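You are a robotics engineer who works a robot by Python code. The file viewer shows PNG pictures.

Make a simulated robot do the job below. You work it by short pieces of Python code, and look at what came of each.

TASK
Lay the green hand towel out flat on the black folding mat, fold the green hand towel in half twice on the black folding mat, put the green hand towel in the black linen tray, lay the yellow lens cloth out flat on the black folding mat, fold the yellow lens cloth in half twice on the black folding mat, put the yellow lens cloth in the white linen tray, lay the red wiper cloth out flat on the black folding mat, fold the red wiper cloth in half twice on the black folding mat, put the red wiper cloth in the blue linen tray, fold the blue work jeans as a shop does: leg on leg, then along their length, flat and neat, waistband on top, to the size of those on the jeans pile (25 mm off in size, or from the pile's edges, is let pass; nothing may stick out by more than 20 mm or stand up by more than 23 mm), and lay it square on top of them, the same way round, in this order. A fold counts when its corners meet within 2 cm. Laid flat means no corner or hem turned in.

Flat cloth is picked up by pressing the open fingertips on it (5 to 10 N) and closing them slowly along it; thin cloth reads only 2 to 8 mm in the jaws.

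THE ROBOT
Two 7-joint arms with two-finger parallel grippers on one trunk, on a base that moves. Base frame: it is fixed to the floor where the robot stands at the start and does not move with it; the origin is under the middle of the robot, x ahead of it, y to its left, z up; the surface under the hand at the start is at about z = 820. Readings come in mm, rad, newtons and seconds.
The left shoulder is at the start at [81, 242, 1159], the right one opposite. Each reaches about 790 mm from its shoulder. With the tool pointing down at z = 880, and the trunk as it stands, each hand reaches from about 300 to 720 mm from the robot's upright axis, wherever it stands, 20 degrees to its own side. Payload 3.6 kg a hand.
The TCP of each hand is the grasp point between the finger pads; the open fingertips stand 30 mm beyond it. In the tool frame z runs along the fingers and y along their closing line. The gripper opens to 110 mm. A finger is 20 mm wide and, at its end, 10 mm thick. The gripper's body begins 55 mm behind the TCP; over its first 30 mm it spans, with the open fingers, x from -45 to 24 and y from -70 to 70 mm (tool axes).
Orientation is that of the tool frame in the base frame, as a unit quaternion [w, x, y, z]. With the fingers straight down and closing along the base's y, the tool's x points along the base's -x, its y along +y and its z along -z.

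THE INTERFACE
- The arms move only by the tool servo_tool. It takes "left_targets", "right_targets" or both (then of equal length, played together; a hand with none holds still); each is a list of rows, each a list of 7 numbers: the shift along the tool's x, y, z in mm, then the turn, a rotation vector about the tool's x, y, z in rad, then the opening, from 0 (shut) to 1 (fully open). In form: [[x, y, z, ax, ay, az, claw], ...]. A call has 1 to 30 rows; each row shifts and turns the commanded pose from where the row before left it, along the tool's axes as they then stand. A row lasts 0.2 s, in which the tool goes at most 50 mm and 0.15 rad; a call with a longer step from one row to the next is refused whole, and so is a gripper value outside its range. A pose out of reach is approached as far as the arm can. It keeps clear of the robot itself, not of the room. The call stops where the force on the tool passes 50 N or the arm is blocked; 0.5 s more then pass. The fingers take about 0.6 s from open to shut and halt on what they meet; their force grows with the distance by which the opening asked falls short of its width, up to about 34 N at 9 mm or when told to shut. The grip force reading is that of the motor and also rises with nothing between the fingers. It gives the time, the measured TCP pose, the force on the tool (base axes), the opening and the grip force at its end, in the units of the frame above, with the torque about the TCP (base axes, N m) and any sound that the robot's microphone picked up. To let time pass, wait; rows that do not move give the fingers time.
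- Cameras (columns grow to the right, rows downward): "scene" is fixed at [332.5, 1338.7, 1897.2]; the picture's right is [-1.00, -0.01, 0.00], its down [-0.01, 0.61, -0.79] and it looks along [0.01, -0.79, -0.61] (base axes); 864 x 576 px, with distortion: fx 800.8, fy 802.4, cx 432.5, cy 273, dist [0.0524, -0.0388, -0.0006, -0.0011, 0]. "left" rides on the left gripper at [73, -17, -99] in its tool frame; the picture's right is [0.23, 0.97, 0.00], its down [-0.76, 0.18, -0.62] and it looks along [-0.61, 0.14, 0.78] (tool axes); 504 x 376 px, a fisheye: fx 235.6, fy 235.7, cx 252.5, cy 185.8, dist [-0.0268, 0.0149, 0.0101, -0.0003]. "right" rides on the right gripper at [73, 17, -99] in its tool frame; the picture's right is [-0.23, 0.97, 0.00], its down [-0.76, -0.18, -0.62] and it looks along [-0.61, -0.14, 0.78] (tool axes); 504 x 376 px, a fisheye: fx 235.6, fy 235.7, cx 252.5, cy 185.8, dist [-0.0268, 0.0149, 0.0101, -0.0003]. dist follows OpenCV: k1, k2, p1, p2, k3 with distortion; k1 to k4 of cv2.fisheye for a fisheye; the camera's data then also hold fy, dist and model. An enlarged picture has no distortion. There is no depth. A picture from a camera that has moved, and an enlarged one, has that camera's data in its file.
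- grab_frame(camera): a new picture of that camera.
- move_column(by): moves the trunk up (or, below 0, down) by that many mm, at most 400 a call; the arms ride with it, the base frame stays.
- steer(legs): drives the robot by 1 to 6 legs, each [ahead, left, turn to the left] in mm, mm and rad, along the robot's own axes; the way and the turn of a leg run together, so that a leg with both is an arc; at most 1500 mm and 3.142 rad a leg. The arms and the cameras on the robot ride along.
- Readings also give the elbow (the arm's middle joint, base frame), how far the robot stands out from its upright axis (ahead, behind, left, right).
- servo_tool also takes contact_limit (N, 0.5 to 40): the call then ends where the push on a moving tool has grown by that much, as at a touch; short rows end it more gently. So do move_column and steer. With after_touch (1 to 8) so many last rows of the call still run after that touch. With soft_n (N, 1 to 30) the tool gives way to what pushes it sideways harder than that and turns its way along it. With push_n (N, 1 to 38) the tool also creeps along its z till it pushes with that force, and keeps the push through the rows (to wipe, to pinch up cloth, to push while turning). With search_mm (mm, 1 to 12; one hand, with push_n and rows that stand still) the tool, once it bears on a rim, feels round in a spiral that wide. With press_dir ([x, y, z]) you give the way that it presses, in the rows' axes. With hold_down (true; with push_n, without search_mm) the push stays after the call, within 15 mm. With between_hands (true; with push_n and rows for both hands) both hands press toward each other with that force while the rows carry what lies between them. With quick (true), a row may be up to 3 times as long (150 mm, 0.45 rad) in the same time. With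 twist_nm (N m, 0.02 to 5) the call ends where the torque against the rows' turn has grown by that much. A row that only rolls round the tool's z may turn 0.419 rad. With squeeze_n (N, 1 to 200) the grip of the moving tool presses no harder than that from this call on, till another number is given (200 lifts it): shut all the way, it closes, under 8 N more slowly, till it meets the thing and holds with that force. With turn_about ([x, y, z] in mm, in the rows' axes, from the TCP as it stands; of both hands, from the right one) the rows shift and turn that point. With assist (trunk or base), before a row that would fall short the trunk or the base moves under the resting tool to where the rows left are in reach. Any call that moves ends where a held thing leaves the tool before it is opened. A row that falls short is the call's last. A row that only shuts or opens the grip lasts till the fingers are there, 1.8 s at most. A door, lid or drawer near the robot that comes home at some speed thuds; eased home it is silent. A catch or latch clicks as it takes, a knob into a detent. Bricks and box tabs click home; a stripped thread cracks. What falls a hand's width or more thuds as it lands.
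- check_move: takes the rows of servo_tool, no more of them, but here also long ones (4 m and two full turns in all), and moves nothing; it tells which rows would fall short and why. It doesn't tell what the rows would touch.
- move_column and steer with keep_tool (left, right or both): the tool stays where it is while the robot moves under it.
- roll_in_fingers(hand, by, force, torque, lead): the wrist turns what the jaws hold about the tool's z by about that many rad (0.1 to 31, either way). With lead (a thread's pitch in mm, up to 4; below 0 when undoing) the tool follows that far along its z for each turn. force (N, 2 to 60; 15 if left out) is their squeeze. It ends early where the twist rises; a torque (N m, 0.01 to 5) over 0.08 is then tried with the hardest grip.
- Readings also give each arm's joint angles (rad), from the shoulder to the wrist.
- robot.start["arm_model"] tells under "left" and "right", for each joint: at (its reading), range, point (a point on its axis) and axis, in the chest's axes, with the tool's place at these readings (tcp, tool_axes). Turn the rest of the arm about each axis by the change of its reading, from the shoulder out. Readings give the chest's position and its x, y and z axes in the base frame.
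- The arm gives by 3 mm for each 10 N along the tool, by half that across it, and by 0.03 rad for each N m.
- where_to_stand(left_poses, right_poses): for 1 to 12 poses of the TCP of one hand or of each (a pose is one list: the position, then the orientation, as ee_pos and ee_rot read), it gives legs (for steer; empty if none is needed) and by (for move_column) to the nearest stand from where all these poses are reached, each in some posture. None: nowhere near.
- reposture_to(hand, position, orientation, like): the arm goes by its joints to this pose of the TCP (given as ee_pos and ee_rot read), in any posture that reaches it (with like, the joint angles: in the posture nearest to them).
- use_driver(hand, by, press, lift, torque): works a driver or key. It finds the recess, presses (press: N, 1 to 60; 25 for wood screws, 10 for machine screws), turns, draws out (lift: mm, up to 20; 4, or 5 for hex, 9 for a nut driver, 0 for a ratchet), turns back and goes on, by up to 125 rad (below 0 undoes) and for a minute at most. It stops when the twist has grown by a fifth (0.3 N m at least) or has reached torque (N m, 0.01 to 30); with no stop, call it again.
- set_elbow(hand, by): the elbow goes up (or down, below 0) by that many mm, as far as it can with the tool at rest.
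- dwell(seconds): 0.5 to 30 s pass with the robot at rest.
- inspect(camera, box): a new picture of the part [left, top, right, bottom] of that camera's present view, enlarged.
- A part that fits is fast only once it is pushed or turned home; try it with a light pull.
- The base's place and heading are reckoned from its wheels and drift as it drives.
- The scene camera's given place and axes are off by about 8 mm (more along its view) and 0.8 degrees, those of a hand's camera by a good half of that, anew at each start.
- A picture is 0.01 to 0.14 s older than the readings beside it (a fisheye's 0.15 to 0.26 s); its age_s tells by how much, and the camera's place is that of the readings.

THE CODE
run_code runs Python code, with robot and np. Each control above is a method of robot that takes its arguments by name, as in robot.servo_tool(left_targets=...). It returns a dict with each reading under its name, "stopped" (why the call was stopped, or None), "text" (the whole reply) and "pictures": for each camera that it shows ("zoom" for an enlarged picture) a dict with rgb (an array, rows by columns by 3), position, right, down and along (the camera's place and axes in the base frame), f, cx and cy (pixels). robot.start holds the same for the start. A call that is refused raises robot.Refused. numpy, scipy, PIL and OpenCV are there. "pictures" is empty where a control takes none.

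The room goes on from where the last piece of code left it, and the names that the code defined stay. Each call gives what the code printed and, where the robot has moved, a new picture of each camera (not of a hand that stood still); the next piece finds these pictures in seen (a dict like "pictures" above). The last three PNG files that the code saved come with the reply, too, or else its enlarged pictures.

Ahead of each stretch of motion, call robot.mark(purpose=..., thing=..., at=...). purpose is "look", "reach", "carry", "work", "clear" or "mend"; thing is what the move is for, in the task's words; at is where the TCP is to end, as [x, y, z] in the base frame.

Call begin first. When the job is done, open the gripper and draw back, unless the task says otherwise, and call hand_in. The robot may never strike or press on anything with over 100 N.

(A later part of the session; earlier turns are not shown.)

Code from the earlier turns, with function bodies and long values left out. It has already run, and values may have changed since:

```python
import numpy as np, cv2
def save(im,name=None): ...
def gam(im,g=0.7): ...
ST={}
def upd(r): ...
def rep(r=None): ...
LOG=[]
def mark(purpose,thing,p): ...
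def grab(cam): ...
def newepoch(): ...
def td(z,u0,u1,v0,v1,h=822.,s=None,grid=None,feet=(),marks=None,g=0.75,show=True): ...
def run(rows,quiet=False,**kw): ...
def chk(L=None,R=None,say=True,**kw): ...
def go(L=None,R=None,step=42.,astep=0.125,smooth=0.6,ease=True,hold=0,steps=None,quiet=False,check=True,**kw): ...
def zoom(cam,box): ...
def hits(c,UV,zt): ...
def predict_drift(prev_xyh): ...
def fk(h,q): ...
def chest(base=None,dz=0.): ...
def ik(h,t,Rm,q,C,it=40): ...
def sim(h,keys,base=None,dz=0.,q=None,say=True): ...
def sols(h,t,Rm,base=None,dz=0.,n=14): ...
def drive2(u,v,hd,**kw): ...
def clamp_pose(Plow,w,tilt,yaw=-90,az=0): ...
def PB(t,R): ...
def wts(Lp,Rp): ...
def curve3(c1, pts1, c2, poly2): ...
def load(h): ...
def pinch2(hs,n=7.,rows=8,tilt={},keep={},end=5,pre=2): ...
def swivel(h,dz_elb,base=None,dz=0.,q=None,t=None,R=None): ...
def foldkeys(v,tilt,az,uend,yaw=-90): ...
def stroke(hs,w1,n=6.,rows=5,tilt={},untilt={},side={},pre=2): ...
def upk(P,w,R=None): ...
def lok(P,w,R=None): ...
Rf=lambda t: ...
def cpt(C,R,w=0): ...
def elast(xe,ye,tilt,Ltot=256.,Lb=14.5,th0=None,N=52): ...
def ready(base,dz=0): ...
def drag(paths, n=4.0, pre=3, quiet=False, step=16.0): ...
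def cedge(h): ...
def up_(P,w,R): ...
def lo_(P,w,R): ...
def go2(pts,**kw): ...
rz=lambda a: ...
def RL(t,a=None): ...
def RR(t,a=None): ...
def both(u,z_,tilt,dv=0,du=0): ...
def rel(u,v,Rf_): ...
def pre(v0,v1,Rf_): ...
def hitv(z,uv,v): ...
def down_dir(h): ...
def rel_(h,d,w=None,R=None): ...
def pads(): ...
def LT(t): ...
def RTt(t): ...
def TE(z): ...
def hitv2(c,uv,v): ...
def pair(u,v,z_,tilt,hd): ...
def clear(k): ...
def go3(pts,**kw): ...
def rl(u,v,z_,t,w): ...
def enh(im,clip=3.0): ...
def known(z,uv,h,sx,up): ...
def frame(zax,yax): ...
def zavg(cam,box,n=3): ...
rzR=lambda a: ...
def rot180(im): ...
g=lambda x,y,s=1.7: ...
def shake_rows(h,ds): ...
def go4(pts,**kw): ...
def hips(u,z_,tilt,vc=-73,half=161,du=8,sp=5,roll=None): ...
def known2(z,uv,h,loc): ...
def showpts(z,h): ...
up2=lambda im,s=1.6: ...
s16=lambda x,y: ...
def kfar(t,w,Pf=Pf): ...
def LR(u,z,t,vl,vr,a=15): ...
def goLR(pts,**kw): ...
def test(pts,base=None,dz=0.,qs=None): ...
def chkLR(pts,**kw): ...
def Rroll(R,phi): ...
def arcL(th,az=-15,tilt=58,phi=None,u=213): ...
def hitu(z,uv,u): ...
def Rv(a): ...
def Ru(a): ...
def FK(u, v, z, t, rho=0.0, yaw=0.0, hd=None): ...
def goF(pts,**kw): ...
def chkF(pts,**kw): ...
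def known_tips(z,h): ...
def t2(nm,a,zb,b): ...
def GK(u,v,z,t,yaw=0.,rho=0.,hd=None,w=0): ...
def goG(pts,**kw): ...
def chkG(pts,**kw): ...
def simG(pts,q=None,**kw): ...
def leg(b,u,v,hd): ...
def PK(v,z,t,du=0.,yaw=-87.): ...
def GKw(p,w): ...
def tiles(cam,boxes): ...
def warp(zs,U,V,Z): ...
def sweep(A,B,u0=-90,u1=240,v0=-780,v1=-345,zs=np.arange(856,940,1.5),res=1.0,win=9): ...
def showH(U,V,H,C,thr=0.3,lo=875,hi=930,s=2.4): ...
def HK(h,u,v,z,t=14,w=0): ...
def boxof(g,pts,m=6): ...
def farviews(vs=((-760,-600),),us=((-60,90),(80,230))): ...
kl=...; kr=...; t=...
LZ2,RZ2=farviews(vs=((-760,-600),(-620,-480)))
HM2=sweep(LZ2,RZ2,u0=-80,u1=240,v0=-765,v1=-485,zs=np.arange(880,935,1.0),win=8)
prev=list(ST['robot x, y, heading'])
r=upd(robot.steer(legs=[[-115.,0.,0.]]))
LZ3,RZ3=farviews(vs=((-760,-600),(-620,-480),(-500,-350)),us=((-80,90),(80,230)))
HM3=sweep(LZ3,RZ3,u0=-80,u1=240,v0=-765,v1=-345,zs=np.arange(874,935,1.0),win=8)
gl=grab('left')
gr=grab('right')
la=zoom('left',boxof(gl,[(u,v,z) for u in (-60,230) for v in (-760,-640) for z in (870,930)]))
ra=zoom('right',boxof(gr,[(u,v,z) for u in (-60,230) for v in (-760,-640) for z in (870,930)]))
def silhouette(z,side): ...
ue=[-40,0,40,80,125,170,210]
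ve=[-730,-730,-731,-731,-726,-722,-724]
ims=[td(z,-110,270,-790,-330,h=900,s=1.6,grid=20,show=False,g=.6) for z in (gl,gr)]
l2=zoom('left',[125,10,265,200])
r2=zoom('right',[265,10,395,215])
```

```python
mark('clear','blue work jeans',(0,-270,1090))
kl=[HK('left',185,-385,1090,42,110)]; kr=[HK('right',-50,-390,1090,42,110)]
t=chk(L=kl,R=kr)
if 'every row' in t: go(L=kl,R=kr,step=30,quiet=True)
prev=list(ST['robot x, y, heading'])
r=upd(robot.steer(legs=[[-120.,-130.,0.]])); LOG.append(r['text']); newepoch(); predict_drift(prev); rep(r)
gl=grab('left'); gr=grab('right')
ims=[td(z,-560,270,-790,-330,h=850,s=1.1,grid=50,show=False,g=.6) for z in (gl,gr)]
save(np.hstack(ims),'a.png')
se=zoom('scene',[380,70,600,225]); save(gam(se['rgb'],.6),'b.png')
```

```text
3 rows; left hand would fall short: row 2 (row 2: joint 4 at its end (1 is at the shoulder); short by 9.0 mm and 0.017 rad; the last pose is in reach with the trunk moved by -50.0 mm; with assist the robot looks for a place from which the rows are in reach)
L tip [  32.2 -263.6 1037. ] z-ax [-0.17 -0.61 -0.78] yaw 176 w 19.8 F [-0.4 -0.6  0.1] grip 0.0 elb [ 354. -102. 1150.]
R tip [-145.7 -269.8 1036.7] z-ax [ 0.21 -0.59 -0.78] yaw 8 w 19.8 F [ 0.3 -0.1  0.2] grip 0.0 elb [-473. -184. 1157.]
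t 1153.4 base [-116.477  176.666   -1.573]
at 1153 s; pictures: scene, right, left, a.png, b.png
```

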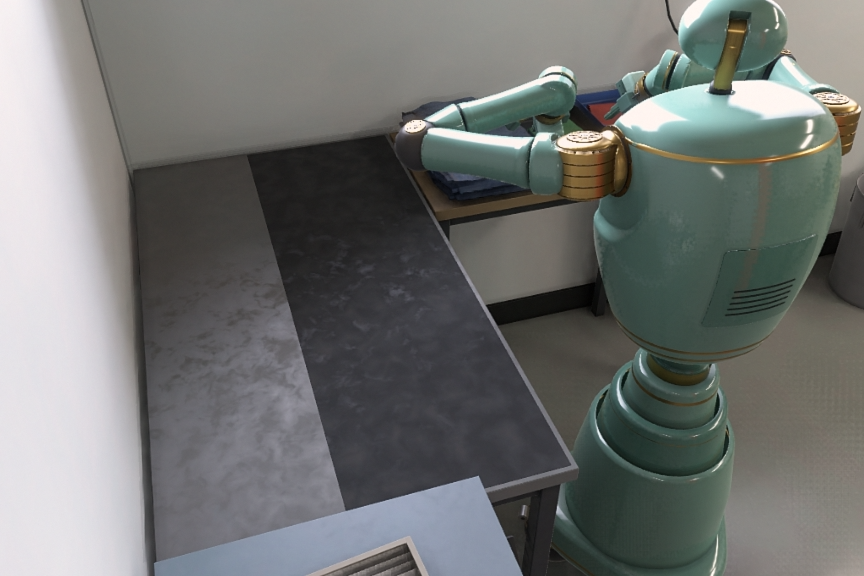

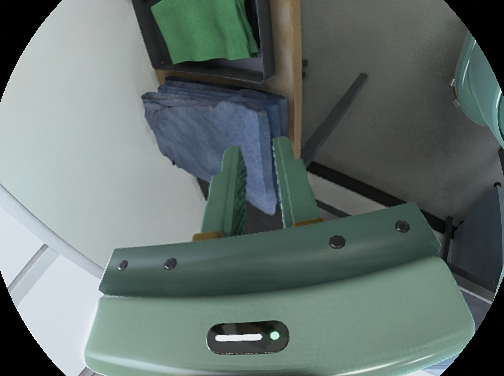

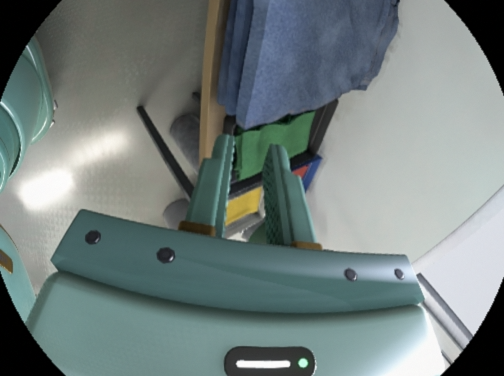

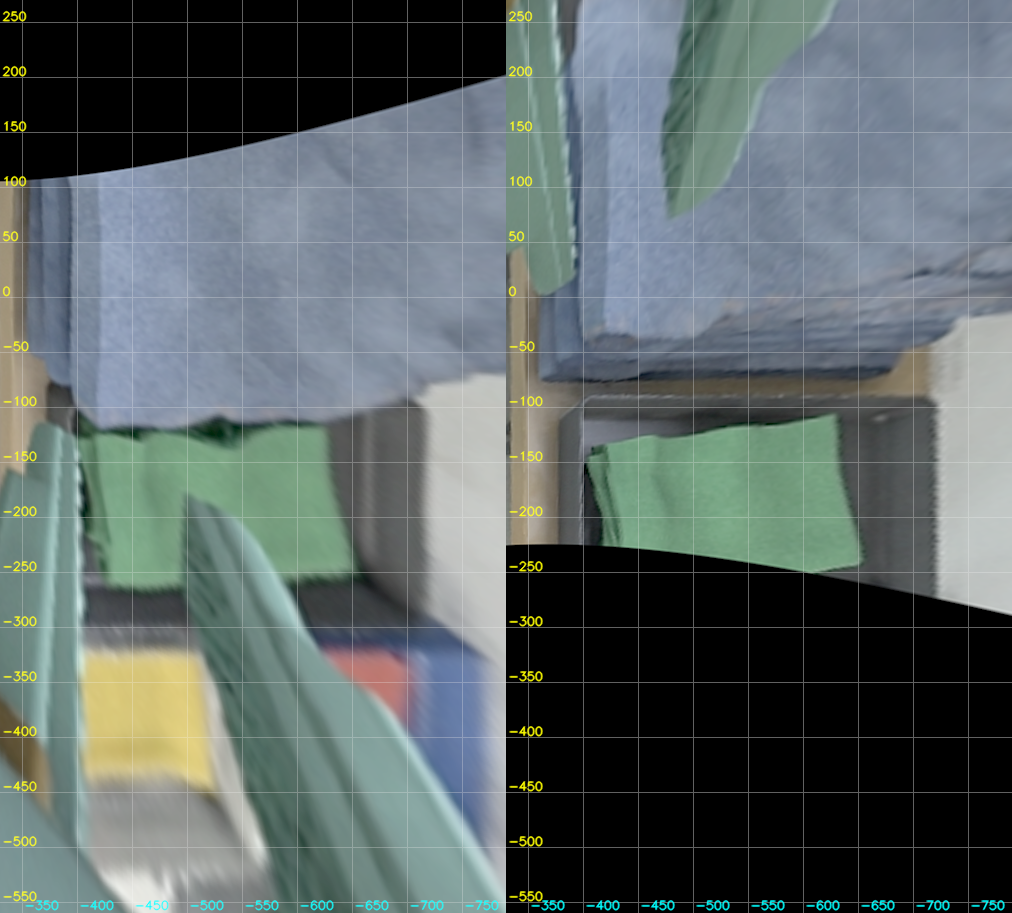

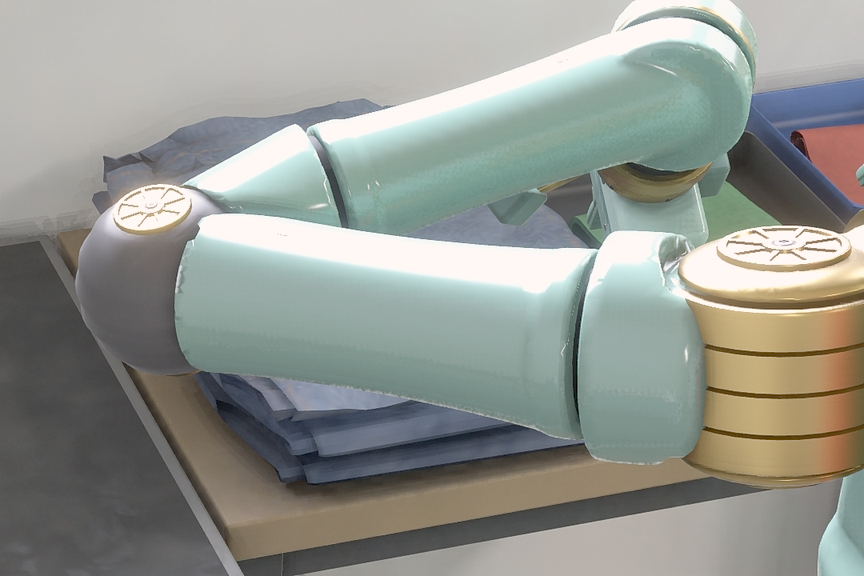

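```python
mark('clear','blue work jeans',(-57,-267,1037))
run({'left_targets':[[0,0,0,0,0,0,1.]],'right_targets':[[0,0,0,0,0,0,1.]]})
l2=zoom('left',[200,0,400,260]); r2=zoom('right',[130,0,310,220]); save(np.hstack([gam(l2['rgb'],.7),gam(r2['rgb'],.7)]),'a.png')
```

```text
L tip [  32.4 -263.3 1037.4] z-ax [-0.17 -0.6  -0.78] yaw 176 w 109.8 F [ 0.2  0.3 -0.4] grip 0.1 elb [ 350. -105. 1152.]
R tip [-146.8 -269.3 1037.5] z-ax [ 0.21 -0.59 -0.78] yaw 9 w 109.9 F [-0.4 -0.3  0.4] grip 0.0 elb [-474. -186. 1157.]
t 1155.2 base [-116.128  176.448   -1.573]
at 1155 s; pictures: scene, right, left, a.png
```

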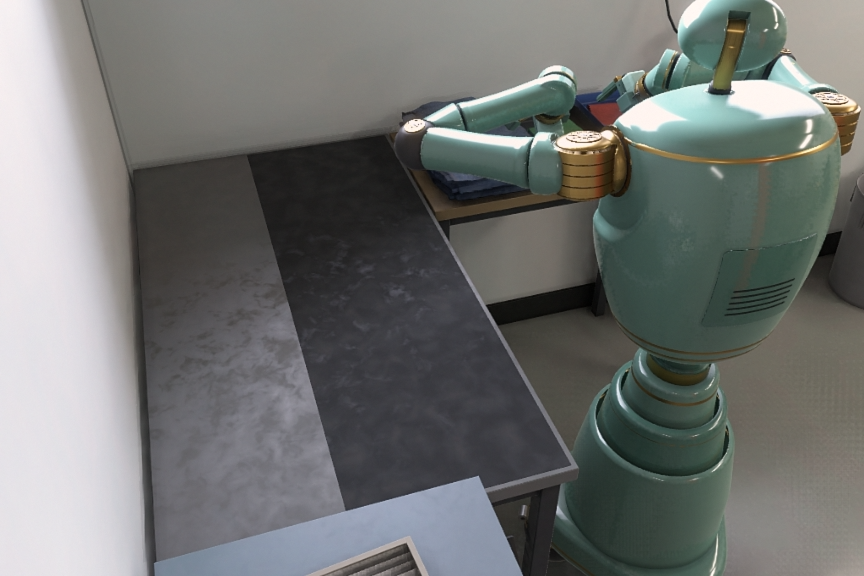

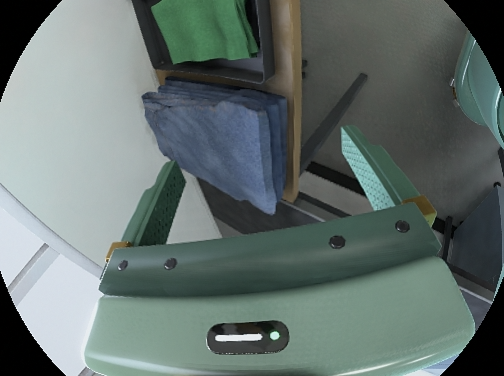

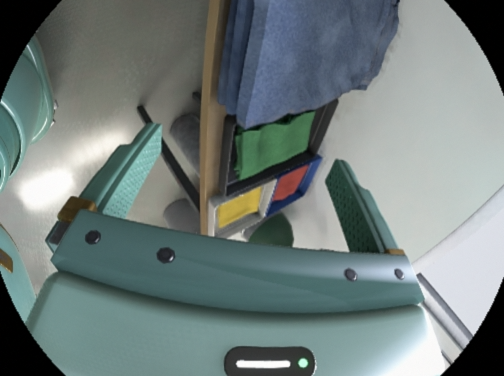

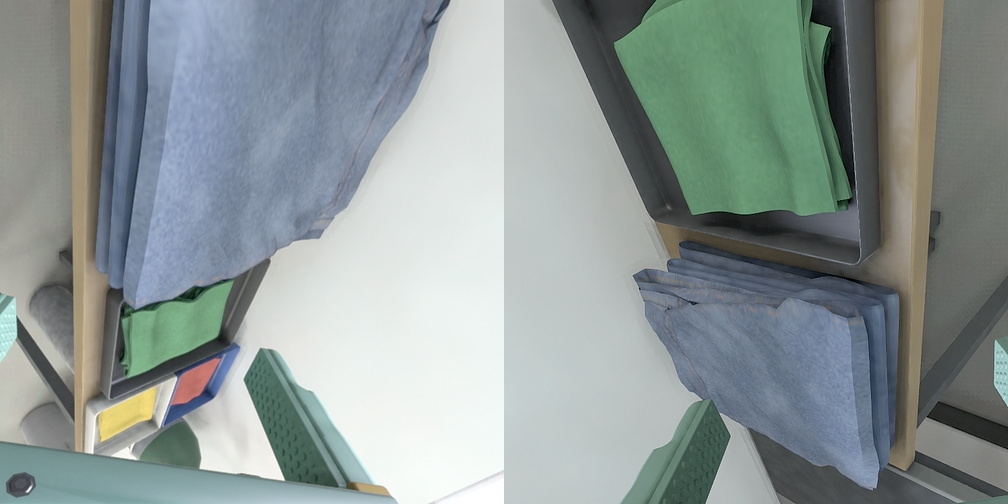

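Request:
hand_in()

```text
Handed in.
```

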